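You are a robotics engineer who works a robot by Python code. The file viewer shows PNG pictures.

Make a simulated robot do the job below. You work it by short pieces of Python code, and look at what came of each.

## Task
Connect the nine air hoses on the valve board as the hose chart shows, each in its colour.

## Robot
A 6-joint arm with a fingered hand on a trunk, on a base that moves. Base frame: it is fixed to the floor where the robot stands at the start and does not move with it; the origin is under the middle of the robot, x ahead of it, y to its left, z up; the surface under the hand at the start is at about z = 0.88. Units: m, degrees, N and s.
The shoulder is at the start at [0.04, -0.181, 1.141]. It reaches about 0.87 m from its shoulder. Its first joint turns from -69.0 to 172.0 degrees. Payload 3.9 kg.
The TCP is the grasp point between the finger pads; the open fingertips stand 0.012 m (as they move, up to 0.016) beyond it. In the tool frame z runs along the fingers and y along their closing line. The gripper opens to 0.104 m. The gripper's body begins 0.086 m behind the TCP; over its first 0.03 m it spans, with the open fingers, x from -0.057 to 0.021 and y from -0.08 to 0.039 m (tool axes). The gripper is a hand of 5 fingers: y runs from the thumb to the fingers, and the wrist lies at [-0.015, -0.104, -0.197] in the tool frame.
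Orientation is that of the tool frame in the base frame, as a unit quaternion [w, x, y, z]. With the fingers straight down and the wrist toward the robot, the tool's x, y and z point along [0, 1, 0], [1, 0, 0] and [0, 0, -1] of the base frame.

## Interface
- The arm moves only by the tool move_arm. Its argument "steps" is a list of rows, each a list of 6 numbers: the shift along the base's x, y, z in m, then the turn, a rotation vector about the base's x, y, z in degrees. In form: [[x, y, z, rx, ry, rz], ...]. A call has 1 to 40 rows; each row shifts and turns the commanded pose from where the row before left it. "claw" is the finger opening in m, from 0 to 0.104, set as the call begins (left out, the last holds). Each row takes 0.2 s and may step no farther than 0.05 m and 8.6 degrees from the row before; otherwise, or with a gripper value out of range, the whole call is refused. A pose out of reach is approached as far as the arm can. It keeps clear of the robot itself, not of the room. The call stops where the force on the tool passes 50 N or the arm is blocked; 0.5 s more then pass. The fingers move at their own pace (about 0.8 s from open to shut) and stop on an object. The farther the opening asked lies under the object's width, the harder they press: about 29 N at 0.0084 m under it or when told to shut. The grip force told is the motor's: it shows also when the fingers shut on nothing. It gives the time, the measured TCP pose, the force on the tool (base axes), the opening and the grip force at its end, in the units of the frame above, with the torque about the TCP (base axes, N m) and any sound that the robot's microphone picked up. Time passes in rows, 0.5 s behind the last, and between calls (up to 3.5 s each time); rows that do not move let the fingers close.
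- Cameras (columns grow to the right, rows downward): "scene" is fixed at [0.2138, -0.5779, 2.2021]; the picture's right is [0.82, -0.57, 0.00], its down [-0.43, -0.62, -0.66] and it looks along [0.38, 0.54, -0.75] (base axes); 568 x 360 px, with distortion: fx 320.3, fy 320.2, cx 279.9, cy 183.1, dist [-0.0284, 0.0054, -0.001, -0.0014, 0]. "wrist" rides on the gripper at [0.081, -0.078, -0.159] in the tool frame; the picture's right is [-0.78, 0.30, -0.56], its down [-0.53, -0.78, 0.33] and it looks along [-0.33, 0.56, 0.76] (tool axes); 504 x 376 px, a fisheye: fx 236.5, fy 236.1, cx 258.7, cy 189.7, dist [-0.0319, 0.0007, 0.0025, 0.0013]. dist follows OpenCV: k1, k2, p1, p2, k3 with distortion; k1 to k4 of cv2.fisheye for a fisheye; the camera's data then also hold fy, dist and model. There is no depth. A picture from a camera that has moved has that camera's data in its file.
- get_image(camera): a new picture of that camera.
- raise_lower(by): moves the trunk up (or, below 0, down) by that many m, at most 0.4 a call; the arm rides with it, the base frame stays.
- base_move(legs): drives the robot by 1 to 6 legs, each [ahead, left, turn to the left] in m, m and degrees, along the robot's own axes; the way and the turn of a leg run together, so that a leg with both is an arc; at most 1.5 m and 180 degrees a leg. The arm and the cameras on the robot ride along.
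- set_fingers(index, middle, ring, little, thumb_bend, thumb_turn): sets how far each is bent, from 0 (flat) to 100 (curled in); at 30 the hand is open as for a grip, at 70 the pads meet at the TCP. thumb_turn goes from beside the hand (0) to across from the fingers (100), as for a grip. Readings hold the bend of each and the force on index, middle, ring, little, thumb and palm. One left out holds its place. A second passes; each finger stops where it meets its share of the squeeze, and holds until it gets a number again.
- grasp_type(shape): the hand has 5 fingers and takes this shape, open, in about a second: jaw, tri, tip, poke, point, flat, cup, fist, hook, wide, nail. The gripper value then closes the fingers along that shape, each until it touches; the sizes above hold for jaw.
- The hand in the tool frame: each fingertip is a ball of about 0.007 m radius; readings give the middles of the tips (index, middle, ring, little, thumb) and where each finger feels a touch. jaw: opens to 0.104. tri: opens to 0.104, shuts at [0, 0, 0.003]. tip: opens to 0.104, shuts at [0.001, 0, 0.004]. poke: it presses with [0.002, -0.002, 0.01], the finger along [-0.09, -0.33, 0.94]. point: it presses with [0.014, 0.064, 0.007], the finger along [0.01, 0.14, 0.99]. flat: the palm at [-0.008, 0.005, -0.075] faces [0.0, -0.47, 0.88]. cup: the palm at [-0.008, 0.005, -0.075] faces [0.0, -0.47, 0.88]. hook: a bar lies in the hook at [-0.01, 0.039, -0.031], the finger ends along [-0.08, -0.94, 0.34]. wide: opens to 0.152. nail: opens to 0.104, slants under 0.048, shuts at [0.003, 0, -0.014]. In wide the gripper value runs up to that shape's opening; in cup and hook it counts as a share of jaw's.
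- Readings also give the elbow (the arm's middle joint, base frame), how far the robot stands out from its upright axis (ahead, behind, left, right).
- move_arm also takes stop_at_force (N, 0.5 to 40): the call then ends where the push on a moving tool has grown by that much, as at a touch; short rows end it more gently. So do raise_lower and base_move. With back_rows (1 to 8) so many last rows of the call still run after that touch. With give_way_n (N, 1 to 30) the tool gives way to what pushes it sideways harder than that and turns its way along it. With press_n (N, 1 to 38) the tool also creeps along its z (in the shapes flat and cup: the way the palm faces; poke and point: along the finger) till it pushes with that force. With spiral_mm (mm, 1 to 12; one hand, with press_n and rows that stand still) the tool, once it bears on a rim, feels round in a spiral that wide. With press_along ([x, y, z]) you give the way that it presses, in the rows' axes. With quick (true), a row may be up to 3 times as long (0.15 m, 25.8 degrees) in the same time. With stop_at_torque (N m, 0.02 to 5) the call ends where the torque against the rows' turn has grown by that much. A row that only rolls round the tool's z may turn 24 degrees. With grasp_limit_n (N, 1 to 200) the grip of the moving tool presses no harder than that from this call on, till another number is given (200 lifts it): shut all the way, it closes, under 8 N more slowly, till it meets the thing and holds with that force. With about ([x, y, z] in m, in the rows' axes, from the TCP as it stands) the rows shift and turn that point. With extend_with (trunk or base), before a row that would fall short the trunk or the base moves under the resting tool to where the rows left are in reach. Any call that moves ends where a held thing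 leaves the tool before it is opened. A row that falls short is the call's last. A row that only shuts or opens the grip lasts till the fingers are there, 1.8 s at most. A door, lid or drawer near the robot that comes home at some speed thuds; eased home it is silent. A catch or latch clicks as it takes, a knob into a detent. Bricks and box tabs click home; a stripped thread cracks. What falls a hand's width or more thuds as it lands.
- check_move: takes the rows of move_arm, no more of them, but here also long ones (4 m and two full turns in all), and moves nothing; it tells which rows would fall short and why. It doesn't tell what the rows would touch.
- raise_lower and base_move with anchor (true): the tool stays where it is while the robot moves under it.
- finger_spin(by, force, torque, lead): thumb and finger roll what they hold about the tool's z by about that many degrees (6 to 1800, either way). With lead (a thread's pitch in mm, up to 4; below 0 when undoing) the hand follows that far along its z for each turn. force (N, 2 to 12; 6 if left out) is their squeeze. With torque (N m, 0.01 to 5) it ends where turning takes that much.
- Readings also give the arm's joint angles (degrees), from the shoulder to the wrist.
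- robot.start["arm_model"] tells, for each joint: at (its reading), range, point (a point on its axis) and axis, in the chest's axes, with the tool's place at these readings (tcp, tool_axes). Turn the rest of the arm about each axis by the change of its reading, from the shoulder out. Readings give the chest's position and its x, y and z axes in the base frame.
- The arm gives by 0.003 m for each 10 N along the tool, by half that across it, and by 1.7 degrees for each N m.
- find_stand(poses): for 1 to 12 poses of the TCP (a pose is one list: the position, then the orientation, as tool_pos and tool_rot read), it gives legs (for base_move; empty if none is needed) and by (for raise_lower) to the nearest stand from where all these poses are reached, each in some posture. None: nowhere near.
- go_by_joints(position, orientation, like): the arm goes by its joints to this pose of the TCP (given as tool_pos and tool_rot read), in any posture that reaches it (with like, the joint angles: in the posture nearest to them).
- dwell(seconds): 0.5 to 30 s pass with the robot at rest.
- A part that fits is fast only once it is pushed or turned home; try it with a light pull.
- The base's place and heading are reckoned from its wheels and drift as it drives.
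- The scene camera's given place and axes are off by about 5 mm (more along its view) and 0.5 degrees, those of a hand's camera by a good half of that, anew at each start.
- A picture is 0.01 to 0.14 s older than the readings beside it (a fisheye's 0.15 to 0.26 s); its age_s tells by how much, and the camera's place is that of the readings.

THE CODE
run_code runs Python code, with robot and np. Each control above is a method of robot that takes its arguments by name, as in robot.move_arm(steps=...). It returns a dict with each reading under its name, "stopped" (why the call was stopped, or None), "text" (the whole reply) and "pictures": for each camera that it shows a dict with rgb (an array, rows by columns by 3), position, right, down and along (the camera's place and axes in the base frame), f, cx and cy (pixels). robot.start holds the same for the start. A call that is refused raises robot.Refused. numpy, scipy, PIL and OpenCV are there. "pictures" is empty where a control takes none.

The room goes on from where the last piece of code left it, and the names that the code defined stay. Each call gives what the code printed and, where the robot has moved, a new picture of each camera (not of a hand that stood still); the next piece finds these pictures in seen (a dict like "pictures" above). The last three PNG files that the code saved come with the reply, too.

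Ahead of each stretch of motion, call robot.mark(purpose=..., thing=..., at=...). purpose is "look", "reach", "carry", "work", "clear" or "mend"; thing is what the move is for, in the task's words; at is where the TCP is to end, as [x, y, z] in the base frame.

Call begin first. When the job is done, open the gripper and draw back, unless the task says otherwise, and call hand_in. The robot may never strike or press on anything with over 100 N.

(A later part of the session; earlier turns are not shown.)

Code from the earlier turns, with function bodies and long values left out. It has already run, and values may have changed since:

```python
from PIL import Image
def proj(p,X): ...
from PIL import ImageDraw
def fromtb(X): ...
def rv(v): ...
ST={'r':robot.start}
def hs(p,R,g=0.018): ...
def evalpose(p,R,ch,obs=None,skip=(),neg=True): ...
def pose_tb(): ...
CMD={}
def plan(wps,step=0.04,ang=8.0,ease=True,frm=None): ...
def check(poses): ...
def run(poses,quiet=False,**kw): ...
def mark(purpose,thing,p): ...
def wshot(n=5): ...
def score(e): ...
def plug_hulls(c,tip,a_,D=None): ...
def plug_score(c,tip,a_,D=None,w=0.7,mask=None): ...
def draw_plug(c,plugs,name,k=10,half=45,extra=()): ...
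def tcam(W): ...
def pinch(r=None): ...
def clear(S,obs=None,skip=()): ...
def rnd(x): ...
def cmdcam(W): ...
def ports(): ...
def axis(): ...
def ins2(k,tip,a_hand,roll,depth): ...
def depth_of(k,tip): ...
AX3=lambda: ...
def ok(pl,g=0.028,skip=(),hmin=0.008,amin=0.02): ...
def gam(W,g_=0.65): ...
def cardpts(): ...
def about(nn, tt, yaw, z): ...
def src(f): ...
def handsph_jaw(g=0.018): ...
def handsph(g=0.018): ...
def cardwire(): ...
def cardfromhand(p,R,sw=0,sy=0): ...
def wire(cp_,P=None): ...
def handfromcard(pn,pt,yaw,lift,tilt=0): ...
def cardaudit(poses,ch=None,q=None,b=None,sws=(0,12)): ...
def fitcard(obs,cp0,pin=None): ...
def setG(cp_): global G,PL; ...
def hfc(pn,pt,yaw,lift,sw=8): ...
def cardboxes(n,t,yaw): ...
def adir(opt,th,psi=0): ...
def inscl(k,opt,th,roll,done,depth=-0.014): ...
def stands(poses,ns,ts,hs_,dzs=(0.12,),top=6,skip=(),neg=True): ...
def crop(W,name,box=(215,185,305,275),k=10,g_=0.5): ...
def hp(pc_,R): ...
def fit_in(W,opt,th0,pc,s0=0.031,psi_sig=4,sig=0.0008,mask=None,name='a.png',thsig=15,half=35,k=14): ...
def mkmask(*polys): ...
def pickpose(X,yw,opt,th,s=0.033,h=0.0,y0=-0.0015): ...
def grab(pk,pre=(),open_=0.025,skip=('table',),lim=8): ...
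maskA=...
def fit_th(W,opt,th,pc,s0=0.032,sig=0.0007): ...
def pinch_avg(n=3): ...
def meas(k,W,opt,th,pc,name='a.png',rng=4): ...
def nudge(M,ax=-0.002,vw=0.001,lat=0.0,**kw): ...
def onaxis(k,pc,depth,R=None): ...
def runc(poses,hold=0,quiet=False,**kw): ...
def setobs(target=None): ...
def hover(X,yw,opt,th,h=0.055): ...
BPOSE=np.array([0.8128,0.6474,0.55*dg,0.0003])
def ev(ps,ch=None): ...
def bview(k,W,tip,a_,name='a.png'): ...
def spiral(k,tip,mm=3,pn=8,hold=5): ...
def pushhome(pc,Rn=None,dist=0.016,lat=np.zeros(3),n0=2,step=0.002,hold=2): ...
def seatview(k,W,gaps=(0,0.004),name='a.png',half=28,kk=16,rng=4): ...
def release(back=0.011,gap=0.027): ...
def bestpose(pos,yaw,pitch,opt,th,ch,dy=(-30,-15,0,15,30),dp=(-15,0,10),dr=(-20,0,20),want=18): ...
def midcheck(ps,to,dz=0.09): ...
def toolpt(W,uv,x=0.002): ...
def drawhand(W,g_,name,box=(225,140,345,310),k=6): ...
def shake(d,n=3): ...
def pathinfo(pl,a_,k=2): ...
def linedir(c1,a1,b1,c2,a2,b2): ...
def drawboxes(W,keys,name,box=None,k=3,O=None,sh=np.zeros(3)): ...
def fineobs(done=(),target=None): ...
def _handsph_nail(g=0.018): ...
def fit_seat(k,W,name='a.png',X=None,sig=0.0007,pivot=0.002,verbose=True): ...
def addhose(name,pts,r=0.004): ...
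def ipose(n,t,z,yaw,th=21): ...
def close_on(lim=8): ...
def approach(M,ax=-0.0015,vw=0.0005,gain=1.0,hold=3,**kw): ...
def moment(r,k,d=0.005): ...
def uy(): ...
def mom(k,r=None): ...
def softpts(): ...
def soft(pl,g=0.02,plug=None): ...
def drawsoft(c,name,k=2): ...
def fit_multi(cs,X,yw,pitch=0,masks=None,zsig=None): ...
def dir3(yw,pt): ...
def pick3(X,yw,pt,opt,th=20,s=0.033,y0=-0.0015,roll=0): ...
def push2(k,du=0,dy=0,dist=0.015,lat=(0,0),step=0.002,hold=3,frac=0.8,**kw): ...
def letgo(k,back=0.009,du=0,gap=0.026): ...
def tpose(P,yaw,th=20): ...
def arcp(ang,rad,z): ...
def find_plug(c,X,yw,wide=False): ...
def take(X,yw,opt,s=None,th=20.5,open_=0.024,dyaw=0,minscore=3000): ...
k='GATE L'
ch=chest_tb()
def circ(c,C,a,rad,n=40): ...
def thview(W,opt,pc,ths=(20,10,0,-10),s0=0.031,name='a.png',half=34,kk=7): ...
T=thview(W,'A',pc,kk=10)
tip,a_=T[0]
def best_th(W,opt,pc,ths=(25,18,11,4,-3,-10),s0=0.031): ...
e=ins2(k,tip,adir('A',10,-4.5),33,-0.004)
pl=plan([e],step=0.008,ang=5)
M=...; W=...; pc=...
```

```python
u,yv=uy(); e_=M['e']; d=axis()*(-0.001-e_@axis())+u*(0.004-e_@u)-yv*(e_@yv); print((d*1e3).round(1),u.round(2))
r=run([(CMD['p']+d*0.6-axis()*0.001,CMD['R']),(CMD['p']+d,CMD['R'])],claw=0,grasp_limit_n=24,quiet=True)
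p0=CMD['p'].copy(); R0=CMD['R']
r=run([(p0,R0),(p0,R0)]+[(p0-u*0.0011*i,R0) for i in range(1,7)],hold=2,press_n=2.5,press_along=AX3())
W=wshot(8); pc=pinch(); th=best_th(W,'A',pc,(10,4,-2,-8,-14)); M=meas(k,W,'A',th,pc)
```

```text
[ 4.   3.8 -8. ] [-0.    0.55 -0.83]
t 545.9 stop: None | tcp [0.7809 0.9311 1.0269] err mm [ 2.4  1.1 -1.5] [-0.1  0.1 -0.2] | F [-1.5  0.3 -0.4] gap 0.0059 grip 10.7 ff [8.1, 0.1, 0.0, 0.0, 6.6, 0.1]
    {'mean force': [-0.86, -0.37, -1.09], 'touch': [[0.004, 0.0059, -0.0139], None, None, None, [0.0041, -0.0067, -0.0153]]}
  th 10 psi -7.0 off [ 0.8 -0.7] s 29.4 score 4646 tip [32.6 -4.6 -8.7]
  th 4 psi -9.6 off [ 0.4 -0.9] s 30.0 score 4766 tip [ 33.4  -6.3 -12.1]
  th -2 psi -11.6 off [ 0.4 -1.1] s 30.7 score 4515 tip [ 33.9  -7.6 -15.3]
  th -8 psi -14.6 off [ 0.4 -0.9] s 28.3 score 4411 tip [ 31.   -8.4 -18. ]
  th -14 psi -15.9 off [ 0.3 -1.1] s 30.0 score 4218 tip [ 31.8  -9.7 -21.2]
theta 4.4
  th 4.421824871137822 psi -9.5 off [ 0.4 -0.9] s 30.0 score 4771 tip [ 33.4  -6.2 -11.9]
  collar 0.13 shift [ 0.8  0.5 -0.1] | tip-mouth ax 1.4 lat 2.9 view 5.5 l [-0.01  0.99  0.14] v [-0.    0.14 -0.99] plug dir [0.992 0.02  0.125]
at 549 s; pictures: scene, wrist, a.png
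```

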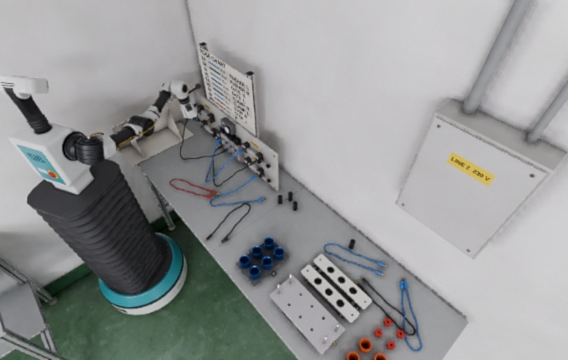

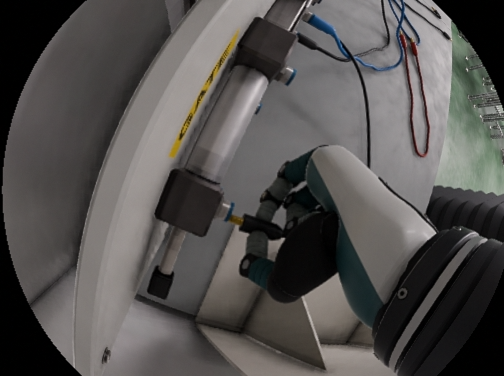

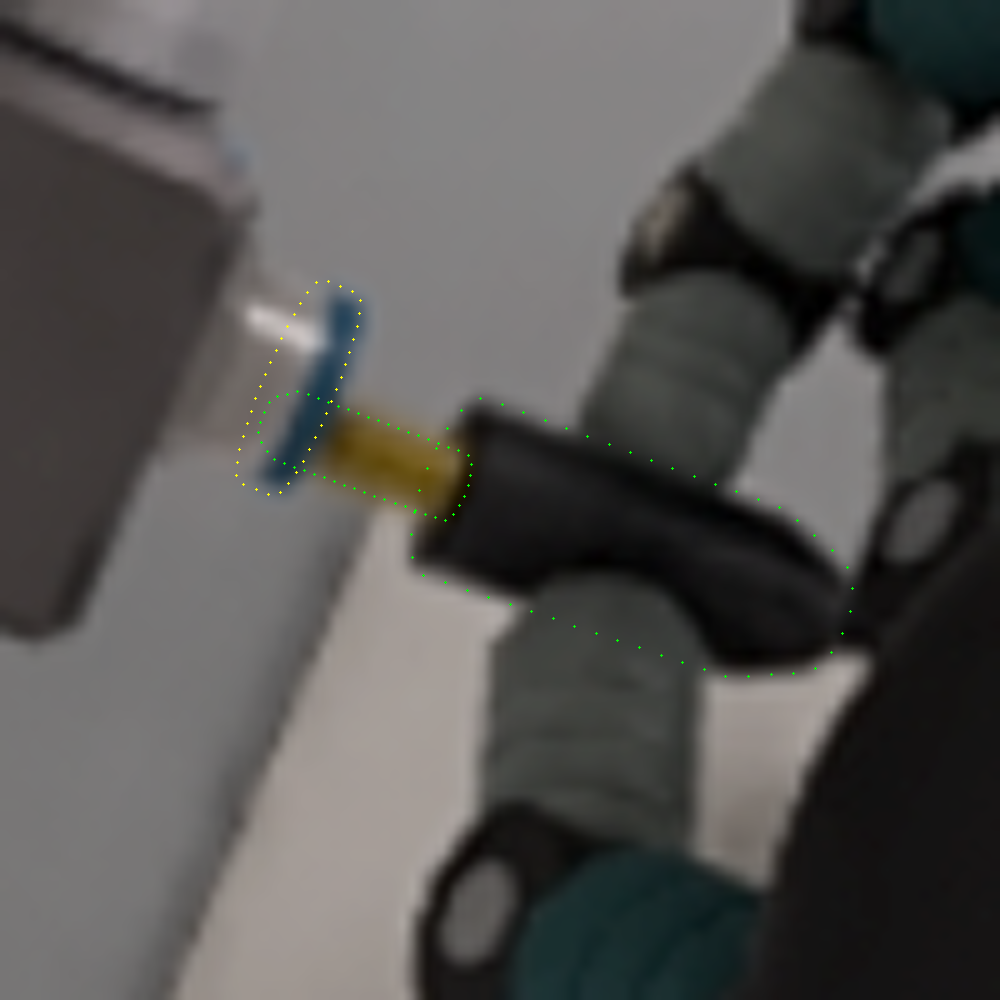

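```python
u,yv=uy(); pc=pinch(); P0=CMD['p']+CMD['R']@pc; R0=CMD['R']; pl=[]
for i in range(1,7):
    R=rv(yv*5*i/6)@R0; pl.append((P0-u*0.0011*i+yv*0.0001*i-R@pc,R))
r=run(pl,hold=2,press_n=3,press_along=AX3())
W=wshot(8); pc=pinch(); th=best_th(W,'A',pc,(28,22,16,10,4)); M=meas(k,W,'A',th,pc); print(depth_of(k,pc))
```

```text
t 555.2 stop: None | tcp [0.7885 0.9261 1.0335] err mm [ 6.2 -1.   1.5] [ 0.3 -0.   0.1] | F [ 0.3  0.3 -1.4] gap 0.0043 grip 21.6 ff [22.3, 0.0, 0.1, 0.0, 20.0, 0.1]
    {'mean force': [-1.17, -0.53, -2.04], 'touch': [[0.0034, 0.0062, -0.0109], None, None, None, [0.0055, -0.007, -0.0118]]}
  th 28 psi -7.1 off [ 0.2 -0.3] s 27.4 score 3973 tip [28.3 -4.1  1.6]
  th 22 psi -9.5 off [ 0.2 -0.3] s 27.3 score 4038 tip [29.3 -5.2 -1.1]
  th 16 psi -11.9 off [ 0.1 -0.4] s 27.8 score 3912 tip [30.5 -6.5 -3.8]
  th 10 psi -14.3 off [ 0.1 -0.3] s 27.9 score 3757 tip [31.  -7.6 -6.5]
  th 4 psi -16.5 off [ 0.1 -0.3] s 27.0 score 3510 tip [30.2 -8.4 -9.5]
theta 21.9
  th 21.94410269282712 psi -9.4 off [ 0.1 -0.3] s 27.3 score 4041 tip [29.4 -5.2 -1.2]
  collar 0.11 shift [ 1.7  0.3 -0.1] | tip-mouth ax 5.3 lat 1.7 view 6.6 l [-0.01  0.98  0.18] v [-0.    0.18 -0.98] plug dir [ 0.989  0.141 -0.052]
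[-20.1  -0.9  -5. ]
at 558 s; pictures: scene, wrist, a.png
```

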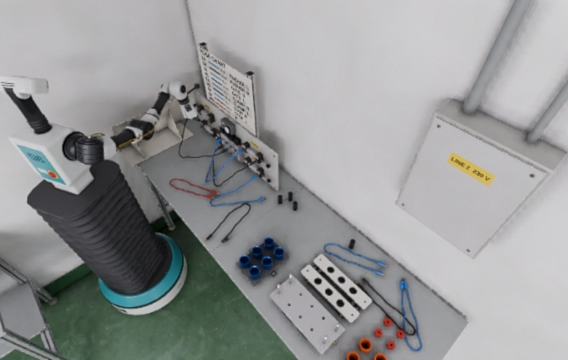

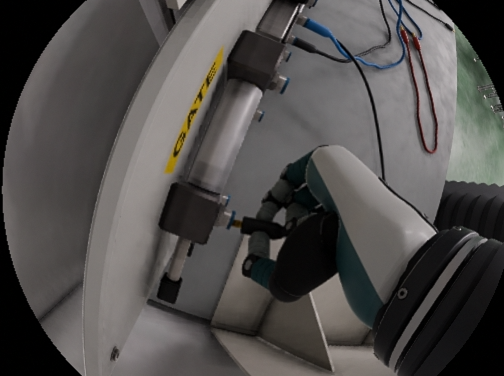

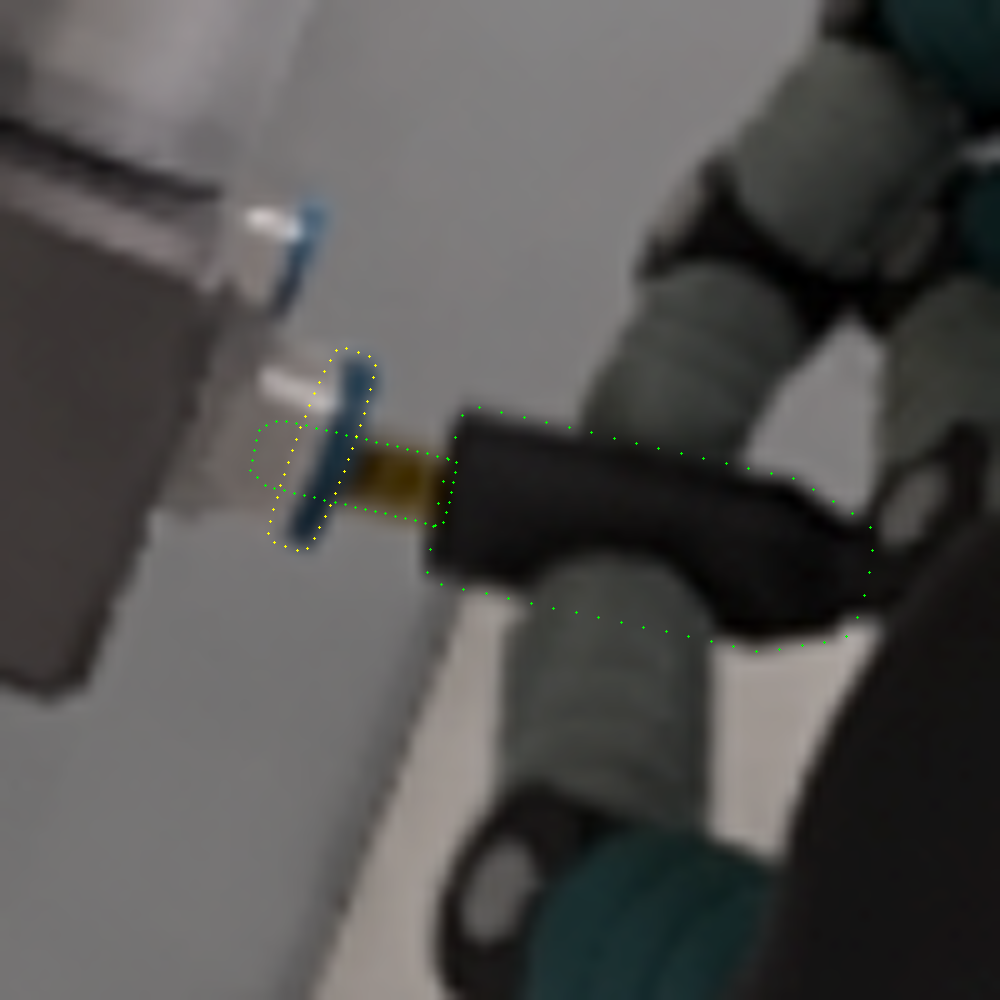

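```python
W=wshot(10); r=ST['r']; c=tcam(W); cc=cmdcam(W)
for z_ in (-0.0115,-0.010,-0.0085):
    pc2=np.array([0.0045,-0.0005,z_])
    for th in (19,23):
        tp,a=fit_th(W,'A',th,pc2,0.028,sig=0.0005); print('     ',z_,depth_of(k,tp),'at mouth plane',depth_of(k,tp-a*0.007))
crop(W,'b.png',box=(210,195,290,255),k=14,g_=0.45)
print(ports()[k], BPOSE)
```

```text
th 19 psi -12.4 off [ 0.2 -0.5] s 27.2 score 4225 tip [29.5 -6.9 -2.7]
      -0.0115 [ 6.8  3.7 -4.1] at mouth plane [-0.2  2.7 -4.2]
  th 23 psi -11.4 off [ 0.3 -0.5] s 27.1 score 4303 tip [28.7 -6.3 -0.9]
      -0.0115 [ 6.5  4.4 -6. ] at mouth plane [-0.4  3.2 -5.6]
  th 19 psi -12.4 off [ 0.  -0.2] s 26.6 score 4263 tip [29.  -6.4 -1.5]
      -0.01 [ 6.6  4.1 -5.4] at mouth plane [-0.3  3.  -5.5]
  th 23 psi -11.3 off [ 0.1 -0.1] s 26.3 score 4378 tip [28.2 -5.8  0.1]
      -0.01 [ 6.2  4.6 -7.2] at mouth plane [-0.7  3.4 -6.9]
  th 19 psi -12.4 off [-0.1  0.2] s 26.1 score 4276 tip [28.7 -5.9 -0.3]
      -0.0085 [ 6.6  4.4 -6.7] at mouth plane [-0.3  3.4 -6.9]
  th 23 psi -11.1 off [-0.1  0.2] s 25.5 score 4347 tip [27.7 -5.2  1.2]
      -0.0085 [ 5.9  4.8 -8.5] at mouth plane [-1.   3.6 -8.2]
[0.80996546 0.92049516 1.04865488] [8.11339178e-01 6.41498222e-01 6.44292277e-03 1.73820499e-04]
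at 566 s; pictures: b.png
```

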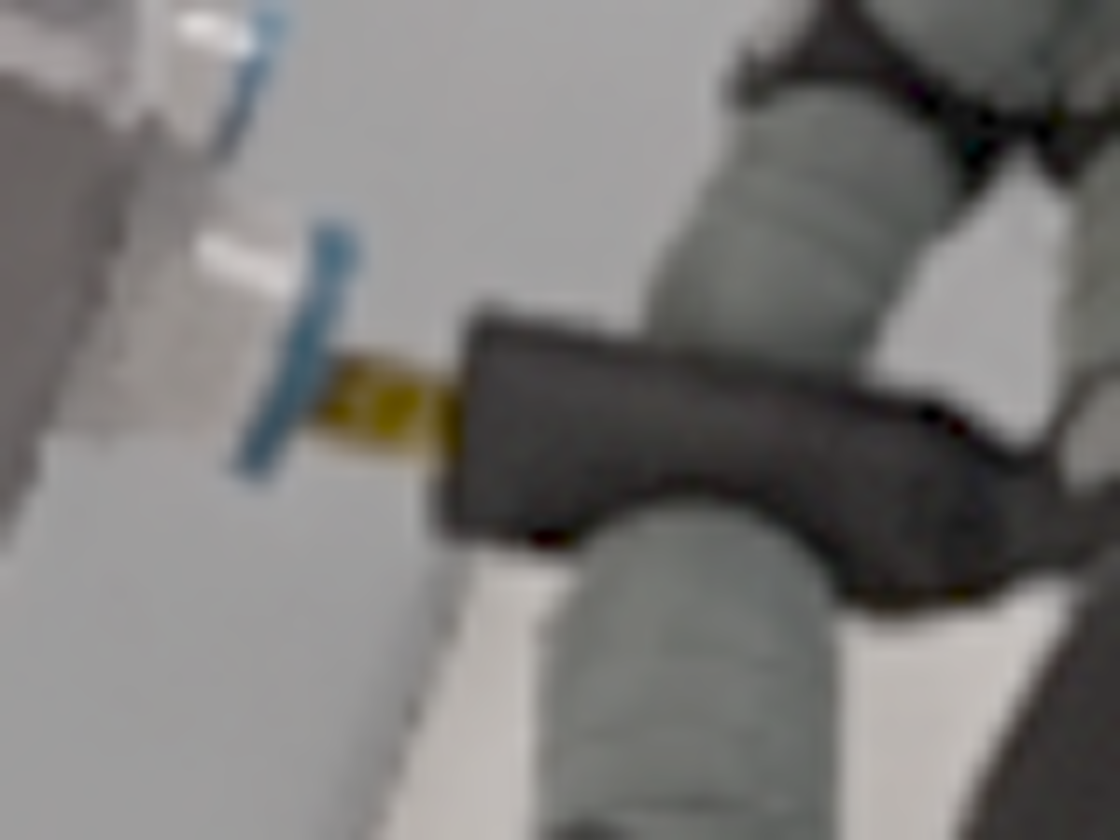

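```python
tp=np.array([0.028,-0.0055,0.0007]); a=adir('A',23,-10); print(depth_of(k,tp),CMD['R']@a)
T0=CMD['p']+CMD['R']@tp; R0=CMD['R']; R1=rv([0,-2,-5])@R0; X=ports()[k]; e0=T0-X
g1=T0-axis()*(e0@axis()+0.002)+[0,0,-0.0005]; g2=X-axis()*0.0012+[0,-0.0003,-0.001]
pl=[(T0*0.5+g1*0.5-R0@tp,R0),(g1-R0@tp,R0),(0.4*g1+0.6*g2-(rv([0,-1,-3])@R0)@tp,rv([0,-1,-3])@R0),(g2-R1@tp,R1)]
r=runc(pl,claw=0,grasp_limit_n=12,quiet=True)
p0=CMD['p'].copy()
r=run([(p0+[0,0,0.0003*i],R1) for i in range(6)],hold=1,press_n=3,press_along=AX3())
print(depth_of(k,tp))
W=wshot(6); crop(W,'b.png',box=(210,195,290,255),k=12,g_=0.45); seatview(k,W,gaps=(0.007,))
```

```text
[ 6.1  4.7 -7.9] [ 0.98522328  0.16010981 -0.06082716]
t 572.8 stop: None | tcp [0.7859 0.9235 1.0404] err mm [ 4.3  0.1 -0.5] [-0.3  0.4  0.2] | F [-2.  -1.8 -0.3] gap 0.0041 grip 6.5 ff [6.8, 0.0, 0.0, 0.0, 6.5, 0.1]
    {'touch': [[0.0036, 0.0047, -0.0132], None, None, None, [0.004, -0.0085, -0.0113]]}
[ 3.1 -0.  -0.2]
at 573 s; pictures: scene, wrist, b.png, a.png
```

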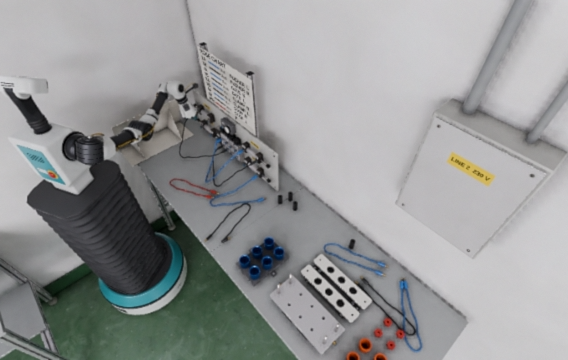

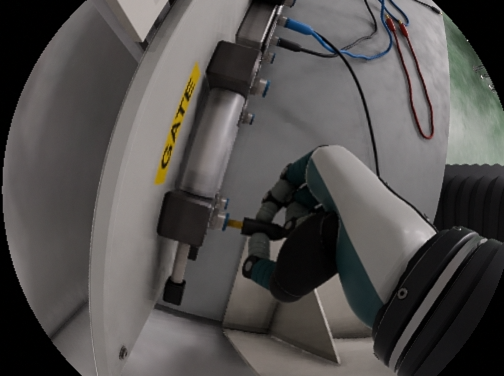

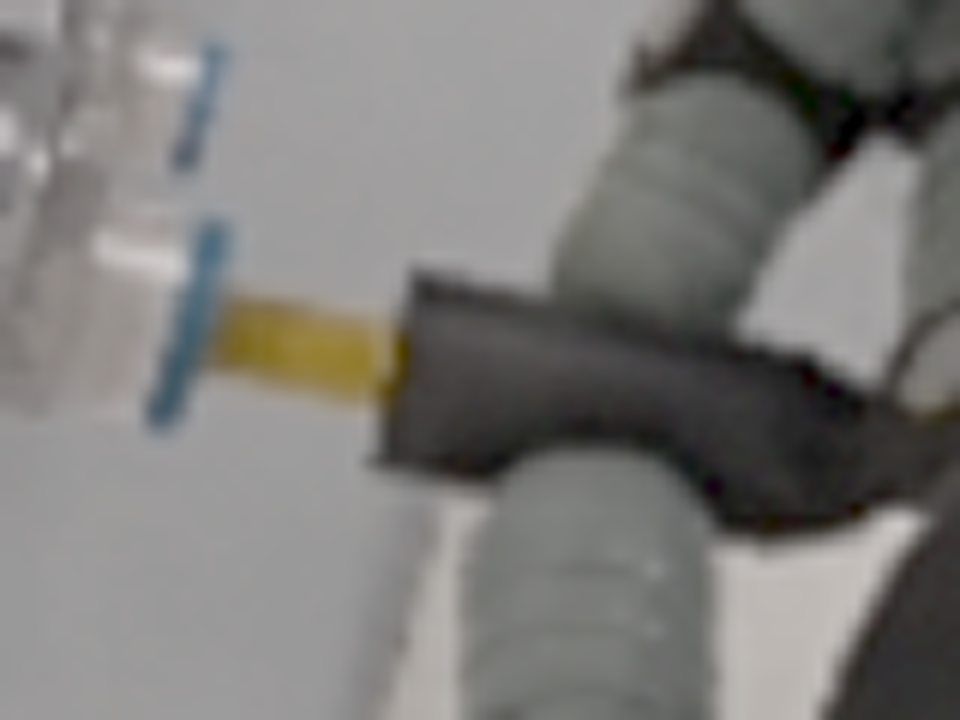

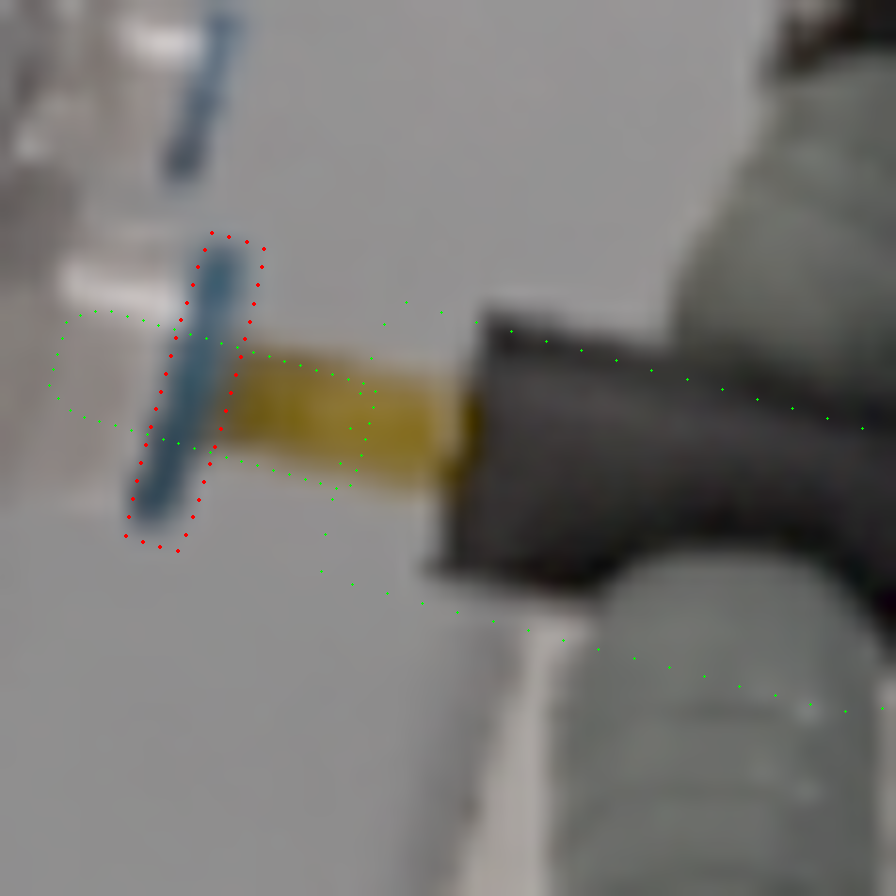

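```python
p0=CMD['p'].copy(); R0=CMD['R']
r=run([(p0+[0,0.0003*i,0],R0) for i in range(1,5)],hold=3,press_n=5,press_along=AX3())
print(depth_of(k,tp),depth_of(k,pinch()),r['fingertips'][0],r['fingertips'][4]); mom(k)
W=wshot(6); seatview(k,W,gaps=(0.007,),half=40,kk=12)
```

```text
t 574.5 stop: None | tcp [0.7855 0.9237 1.0385] err mm [-0.4 -1.1 -1.9] [-0.   0.4 -0.4] | F [-5.3 -2.5 -4.9] gap 0.0033 grip 12.0 ff [16.2, 0.0, 0.0, 0.0, 10.4, 0.0]
    {'mean force': [-5.1, -3.52, -3.82], 'touch': [[0.0103, 0.0038, -0.0088], None, None, None, [0.0038, -0.008, -0.012]]}
[ 2.8 -0.1 -2.3] [-20.9  -2.2   0.8] [0.0098, 0.0085, -0.0121] [0.0008, -0.0111, -0.0151]
  M u 0.005 y -0.035 | F ax -5.5 u 1.5 y 4.5 idx [0.0098, 0.0085, -0.0121] thb [0.0008, -0.0111, -0.0151]
at 575 s; pictures: scene, wrist, a.png
```

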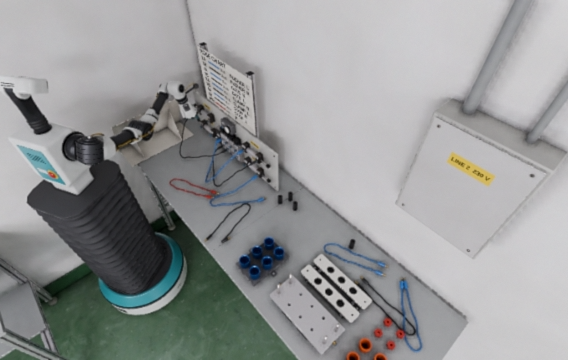

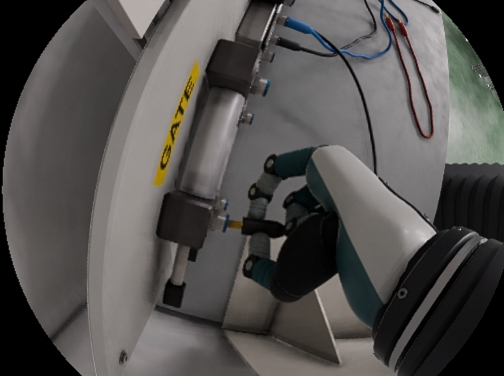

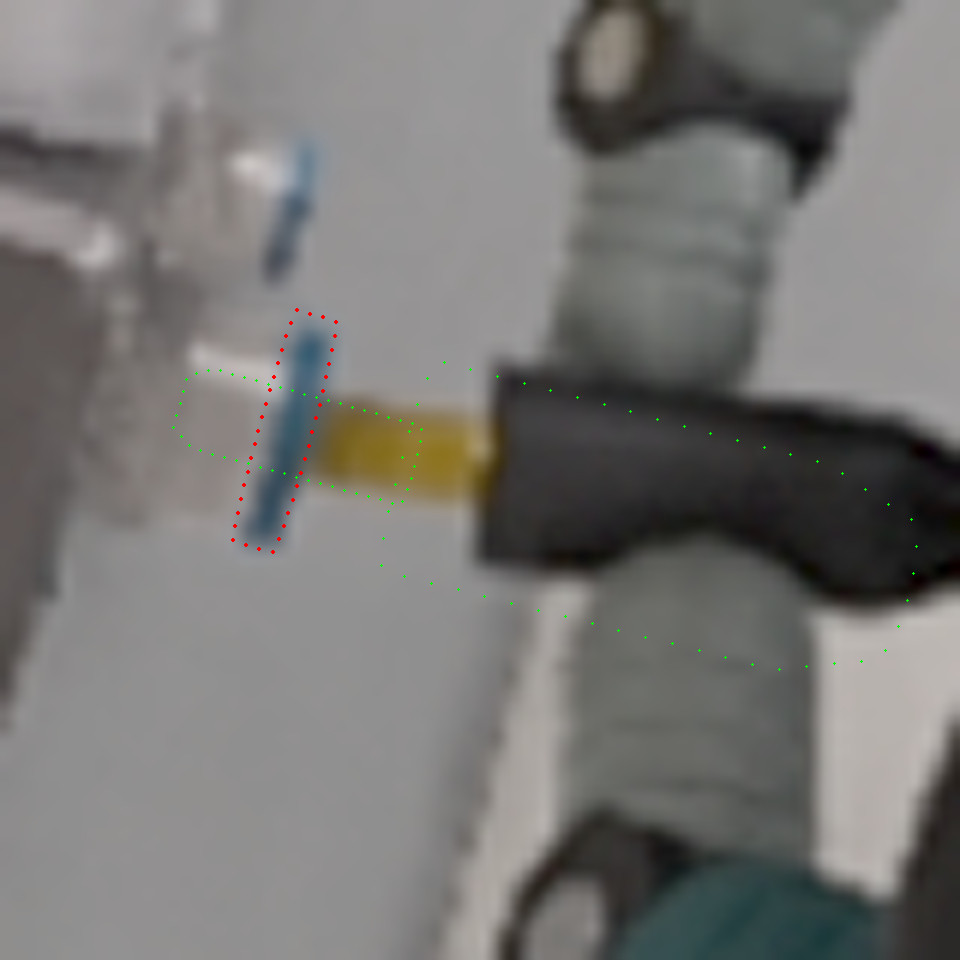

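```python
u,yv=uy(); pc=pinch(); R0=CMD['R']; P0=CMD['p']+R0@pc; T0=ports()[k]+axis()*0.002; pl=[]
for i in range(1,6):
    f=i/5; R=rv(u*14*f+yv*5*f)@R0; c_=T0+rv(u*7.5*f)@(P0-T0)+u*0.0006*f; pl.append((c_-R@pc,R))
print(depth_of(k,pc),((c_-ports()[k])*1e3).round(1),rnd(clear(hs(pl[-1][0]+axis()*0.006,pl[-1][1],0.012))))
if ok(pl,0.012,hmin=0.003):
    r=run(pl,hold=3,press_n=4,press_along=AX3())
    print(depth_of(k,pinch())); mom(k)
    W=wshot(6); seatview(k,W,gaps=(0.007,),half=40,kk=12)
```

```text
[-20.9  -2.2   0.8] [-20.9   0.5   2. ] (0.014, 'chart', 20)
rows 5 ikerr 0.000 jump 3 margin (13, 0, [63, -4, 44, -12, -102, 140]) arm (0.062, 'cardface', 7, 1) hand (0.02, 'chart', 20, 4) end [69, -4, 32, -10, -101, 153]
t 576.3 stop: None | tcp [0.7874 0.9291 1.0392] err mm [ 1.1  1.8 -0.7] [ 0.1 -0.6  0.5] | F [-4.8  0.  -3.8] gap 0.0029 grip 12.5 ff [15.0, 0.1, 0.0, 0.1, 10.4, 0.1]
    {'mean force': [-3.97, -1.16, -4.07], 'touch': [[0.0111, 0.0045, -0.0087], None, None, None, [0.0057, -0.0079, -0.0105]]}
[-18.5   1.8   0.6]
  M u 0.080 y 0.000 | F ax -4.1 u 2.9 y 2.9 idx [0.0098, 0.0085, -0.0121] thb [0.0008, -0.0111, -0.0151]
at 576 s; pictures: scene, wrist, a.png
```

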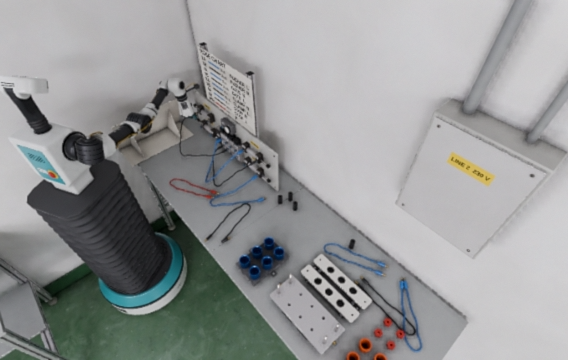

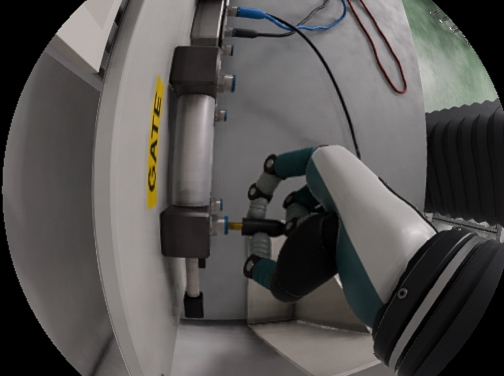

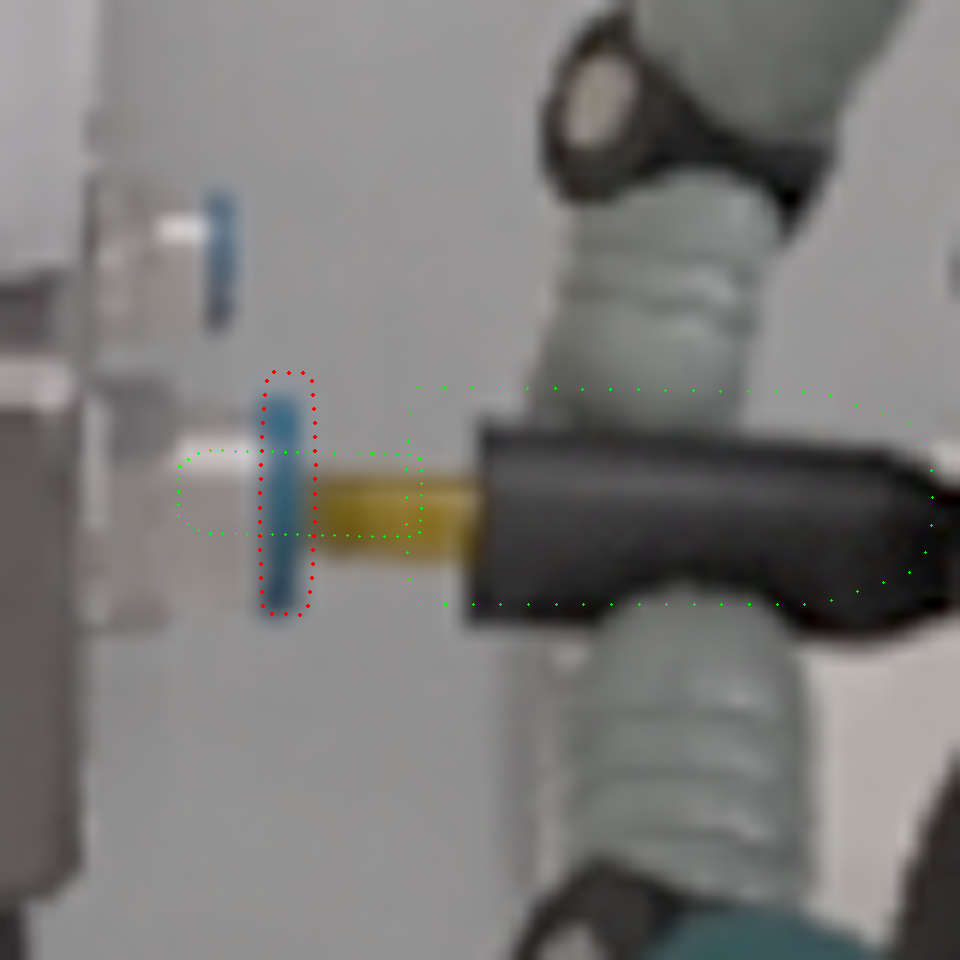

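```python
p0=CMD['p'].copy(); R0=CMD['R']
r=run([(p0+np.array([0,-0.0002,-0.0007])*i,R0) for i in range(1,5)],hold=3,press_n=4.5,press_along=AX3())
print(depth_of(k,pinch())); mom(k)
W=wshot(6); seatview(k,W,gaps=(0.007,),half=40,kk=12)
```

```text
t 577.9 stop: None | tcp [0.788  0.9287 1.0385] err mm [0.6 0.4 2.1] [-0.1  0.2 -0.1] | F [-5.4  0.1 -2.8] gap 0.0032 grip 12.5 ff [13.4, 0.0, 0.0, 0.0, 11.8, 0.0]
    {'mean force': [-3.77, -0.8, -2.38], 'touch': [[0.0099, 0.0025, -0.0104], None, None, None, [0.0027, -0.008, -0.013]]}
[-20.1   2.4   1.9]
  M u 0.069 y -0.041 | F ax -3.8 u 1.7 y 1.7 idx [0.0098, 0.0085, -0.0121] thb [0.0008, -0.0111, -0.0151]
at 578 s; pictures: scene, wrist, a.png
```

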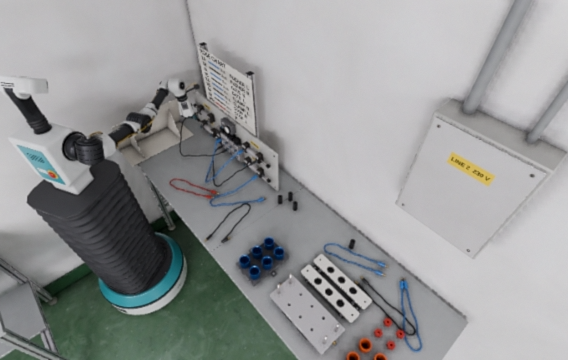

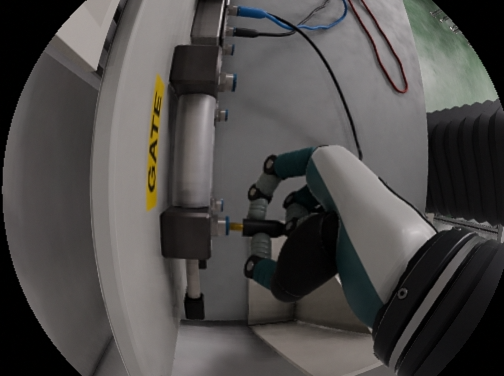

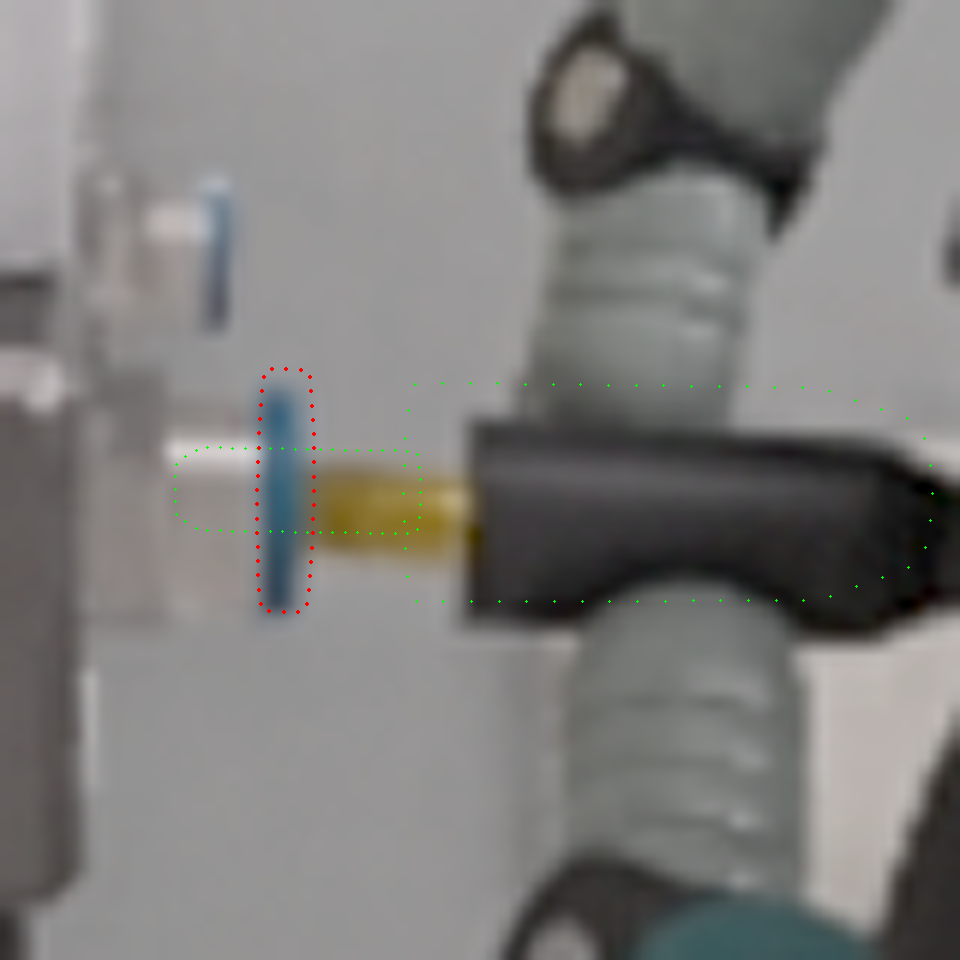

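```python
p0=CMD['p'].copy(); R0=CMD['R']
r=run([(p0+np.array([0,-0.00025,-0.0007])*i,R0) for i in range(1,5)],hold=4,press_n=6,press_along=AX3())
print(depth_of(k,pinch())); mom(k)
W=wshot(6); seatview(k,W,gaps=(0.007,),half=40,kk=12)
```

```text
t 579.7 stop: None | tcp [0.7919 0.9284 1.0364] err mm [3.9 0.7 0.7] [0. 0. 0.] | F [-3.6 -0.4 -1.4] gap 0.0032 grip 11.9 ff [12.2, 0.0, 0.0, 0.0, 11.9, 0.1]
    {'mean force': [-2.56, -0.68, -1.52], 'touch': [[0.0099, 0.0037, -0.0117], None, None, None, [0.0035, -0.0068, -0.0133]]}
[-16.6   0.7  -0.1]
  M u 0.044 y 0.024 | F ax -2.6 u 1.0 y 1.2 idx [0.0098, 0.0066, -0.0129] thb [-0.0003, -0.0123, -0.0158]
at 580 s; pictures: scene, wrist, a.png
```

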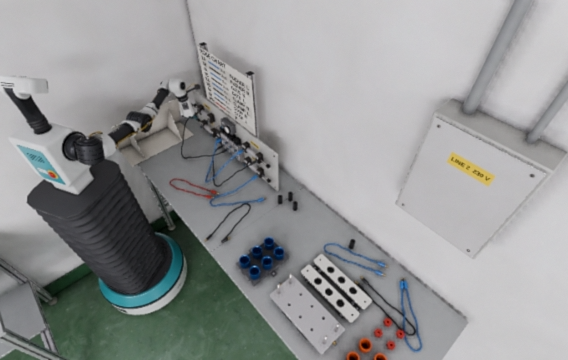

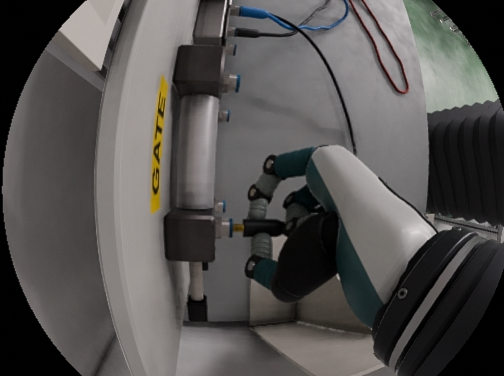

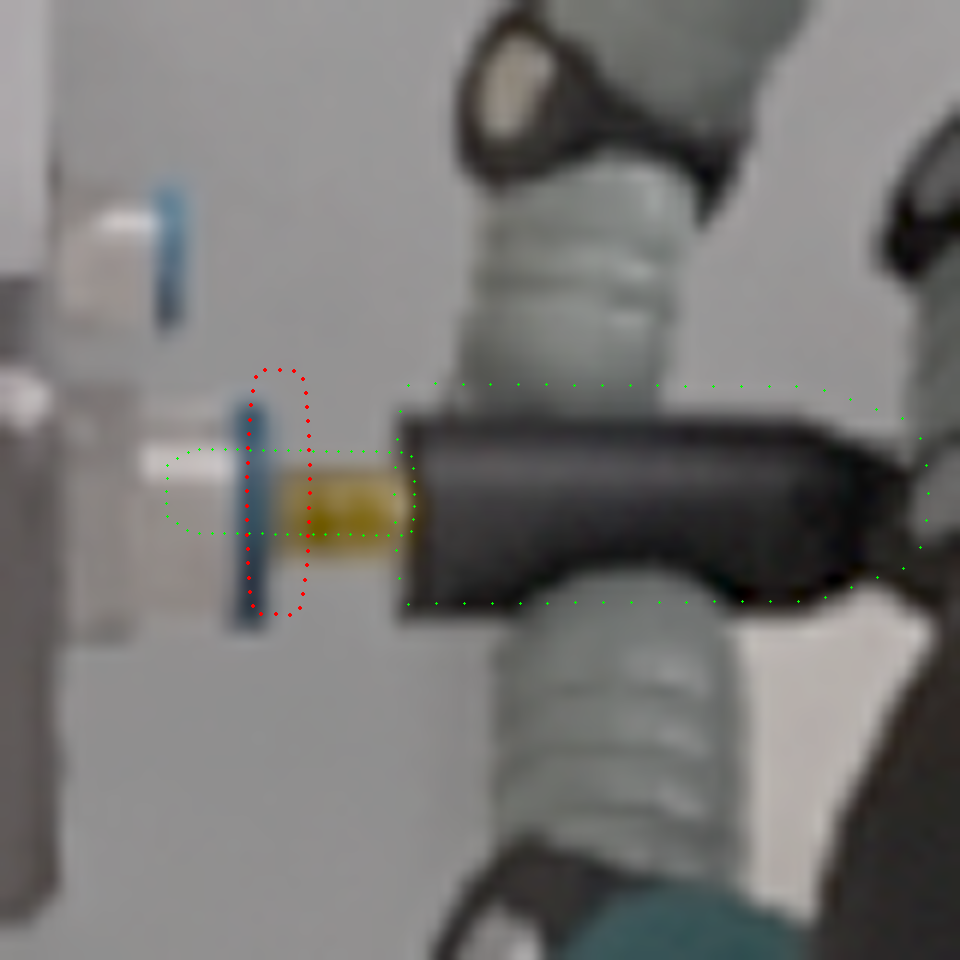

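```python
p0=CMD['p'].copy(); R0=CMD['R']
r=run([(p0+np.array([0,0,-0.0005])*i,R0) for i in range(1,3)],hold=3,press_n=6,press_along=AX3(),claw=0,grasp_limit_n=28)
print(depth_of(k,pinch())); mom(k)
W=wshot(6); seatview(k,W,gaps=(0.007,),half=40,kk=12)
u,yv=uy(); pc=pinch()
for du,dy in [(0,0),(4,2),(7,3)]:
    Rn=rv(u*du+yv*dy)@CMD['R']; P=(CMD['p']+CMD['R']@pc-Rn@pc+axis()*0.016,Rn); print(du,dy,rnd(clear(hs(P[0]-axis()*0.006,Rn,0.012))),check([P])[0][:60]); ev([P])
```

```text
t 581.3 stop: None | tcp [0.7955 0.9277 1.0355] err mm [ 3.6 -0.7  0.1] [-0.  -0.1 -0. ] | F [-5.4 -1.4  0.8] gap 0.0032 grip 27.6 ff [26.7, 0.0, 0.0, 0.0, 26.5, 0.0]
    {'mean force': [-3.31, -1.0, 0.67], 'touch': [[0.0025, 0.0052, -0.0125], None, None, None, [0.0, -0.0073, -0.0142]]}
[-18.1   2.   -1.4]
  M u 0.049 y -0.056 | F ax -3.4 u -0.9 y 0.1 idx [0.0041, 0.0078, -0.0133] thb [-0.002, -0.0115, -0.0158]
0 0 (0.002, 'chart', 20) would fall short: row 1 (row 1: the arm is stretched; short 
-99 None (-0.004, 'chart', 20)
4 2 (0.003, 'chart', 20) would fall short: row 1 (row 1: the arm is stretched; short 
-99 None (-0.003, 'chart', 20)
7 3 (0.003, 'chart', 20) would fall short: row 1 (row 1: the arm is stretched; short 
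-99 None (-0.003, 'chart', 20)
at 581 s; pictures: scene, wrist, a.png
```

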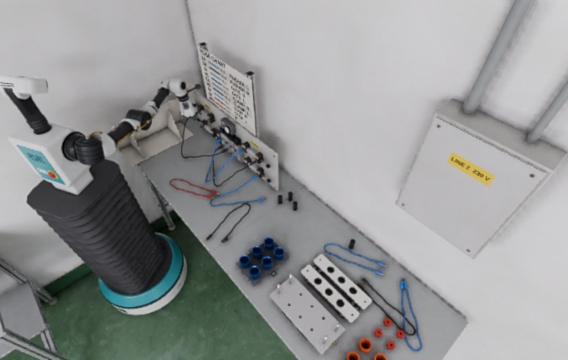

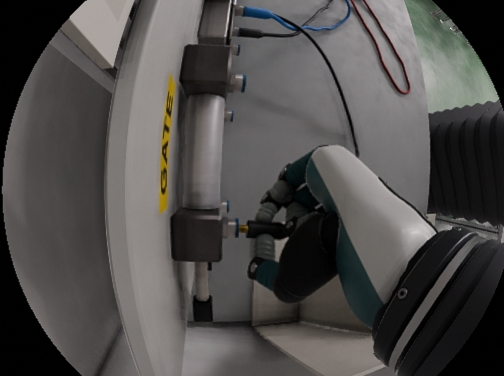

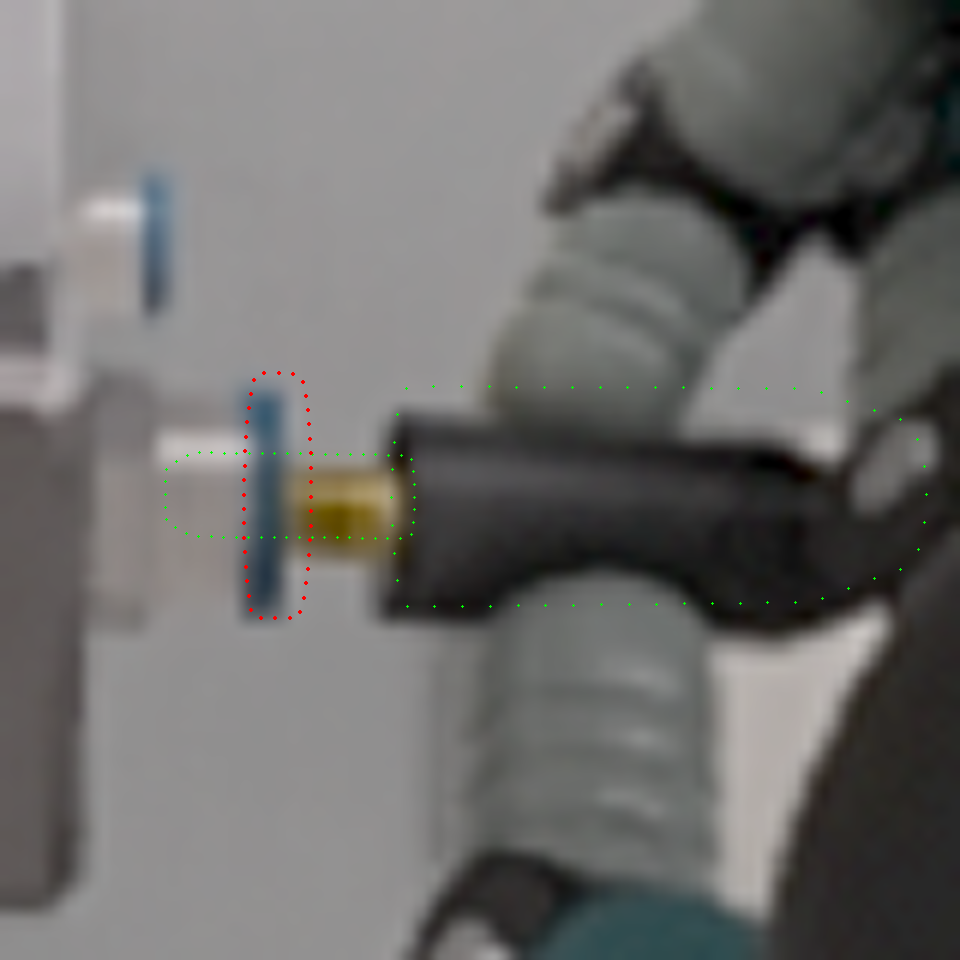

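```python
for dy,dr in [(4,0),(6,0),(4,8),(6,8),(4,14)]:
    Rn=rv(axis()*dr)@rv(yv*dy)@CMD['R']; P=(CMD['p']+CMD['R']@pc-Rn@pc+axis()*0.016,Rn); print(dy,dr,rnd(clear(hs(P[0]-axis()*0.006,Rn,0.012))),check([P])[0][:40]); ev([P])
print(CMD['R'].T@axis())
```

```text
4 0 (0.008, 'cap GATE L', 5) every row is in reach
-6 ([77, -4, 13, -11, -87, 157], (0.052, 'chart', 6)) (0.003, 'cap GATE L', 5)
6 0 (0.008, 'cap GATE L', 5) every row is in reach
1 ([73, -4, 22, -13, -91, 158], (0.051, 'cardface', 7)) (0.003, 'cap GATE L', 5)
4 8 (0.006, 'cap GATE L', 5) every row is in reach
13 ([68, -2, 34, -4, -94, 154], (0.05, 'chart', 6)) (0.001, 'cap GATE L', 5)
6 8 (0.007, 'cap GATE L', 5) every row is in reach
16 ([66, -2, 37, -5, -94, 156], (0.056, 'chart', 6)) (0.001, 'cap GATE L', 5)
4 14 (0.006, 'cap GATE L', 5) every row is in reach
17 ([64, 0, 42, 2, -96, 154], (0.05, 'chart', 6)) (-0.0, 'cap GATE L', 5)
[ 0.84551193 -0.36735058  0.38750889]
at 581 s; pictures: scene, wrist
```

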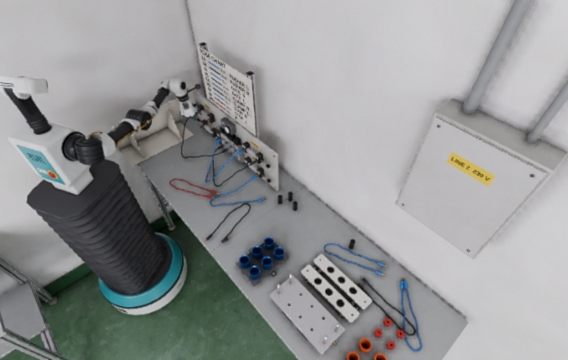

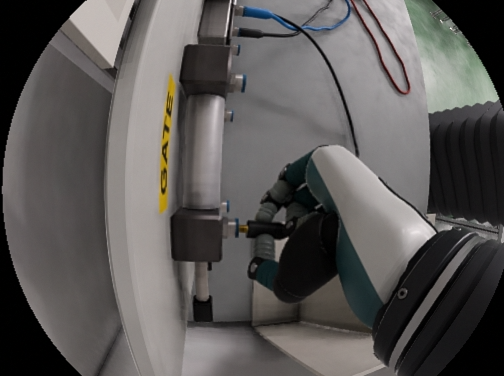

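```python
def push2(k,du=0,dy=0,dist=0.015,lat=(0,0),step=0.002,hold=3,frac=0.8,dr=0,**kw):
    u_,y_=uy(); pc=pinch(); P0=CMD['p']+CMD['R']@pc; R0=CMD['R']; n=max(int(np.ceil(dist/step-1e-6)),int(np.ceil(np.hypot(du,dy)/3.5)),1); pl=[]
    for i in range(1,n+1):
        f=min(1,i/(n*frac)); Z=rv(axis()*dr*min(1,i/(n*0.5))); R=Z@rv((u_*du+y_*dy)*f)@R0; pl.append((P0+axis()*dist*i/n+Z@(u_*lat[0]+y_*lat[1])*f-R@pc,R))
    r=runc(pl,hold=hold,**kw); mom(k); return r
r=push2(k,1,4,0.014,lat=(0,-0.0008),dr=10)
W=wshot(5); W['meas']=pose_tb(); seatview(k,W,gaps=(0,),half=40,kk=12)
```

```text
t 583.4 stop: None | tcp [0.8052 0.929  1.0355] err mm [-5.1 -1.1 -1.8] [0. 0. 0.] | F [-15.9  -2.6  -0.9] gap 0.0026 grip 27.9 ff [30.5, 0.1, 0.0, 0.0, 29.8, 0.0]
    {'mean force': [-15.35, -3.96, -0.34], 'touch': [[0.0032, 0.0057, -0.0133], None, None, None, [-0.0027, -0.0073, -0.0137]], 'heard': 'snap'}
  M u 0.060 y 0.086 | F ax -15.7 u -1.4 y 1.7 idx [0.0041, 0.0078, -0.0133] thb [-0.0038, -0.0115, -0.0172]
at 583 s; pictures: scene, wrist, a.png
```

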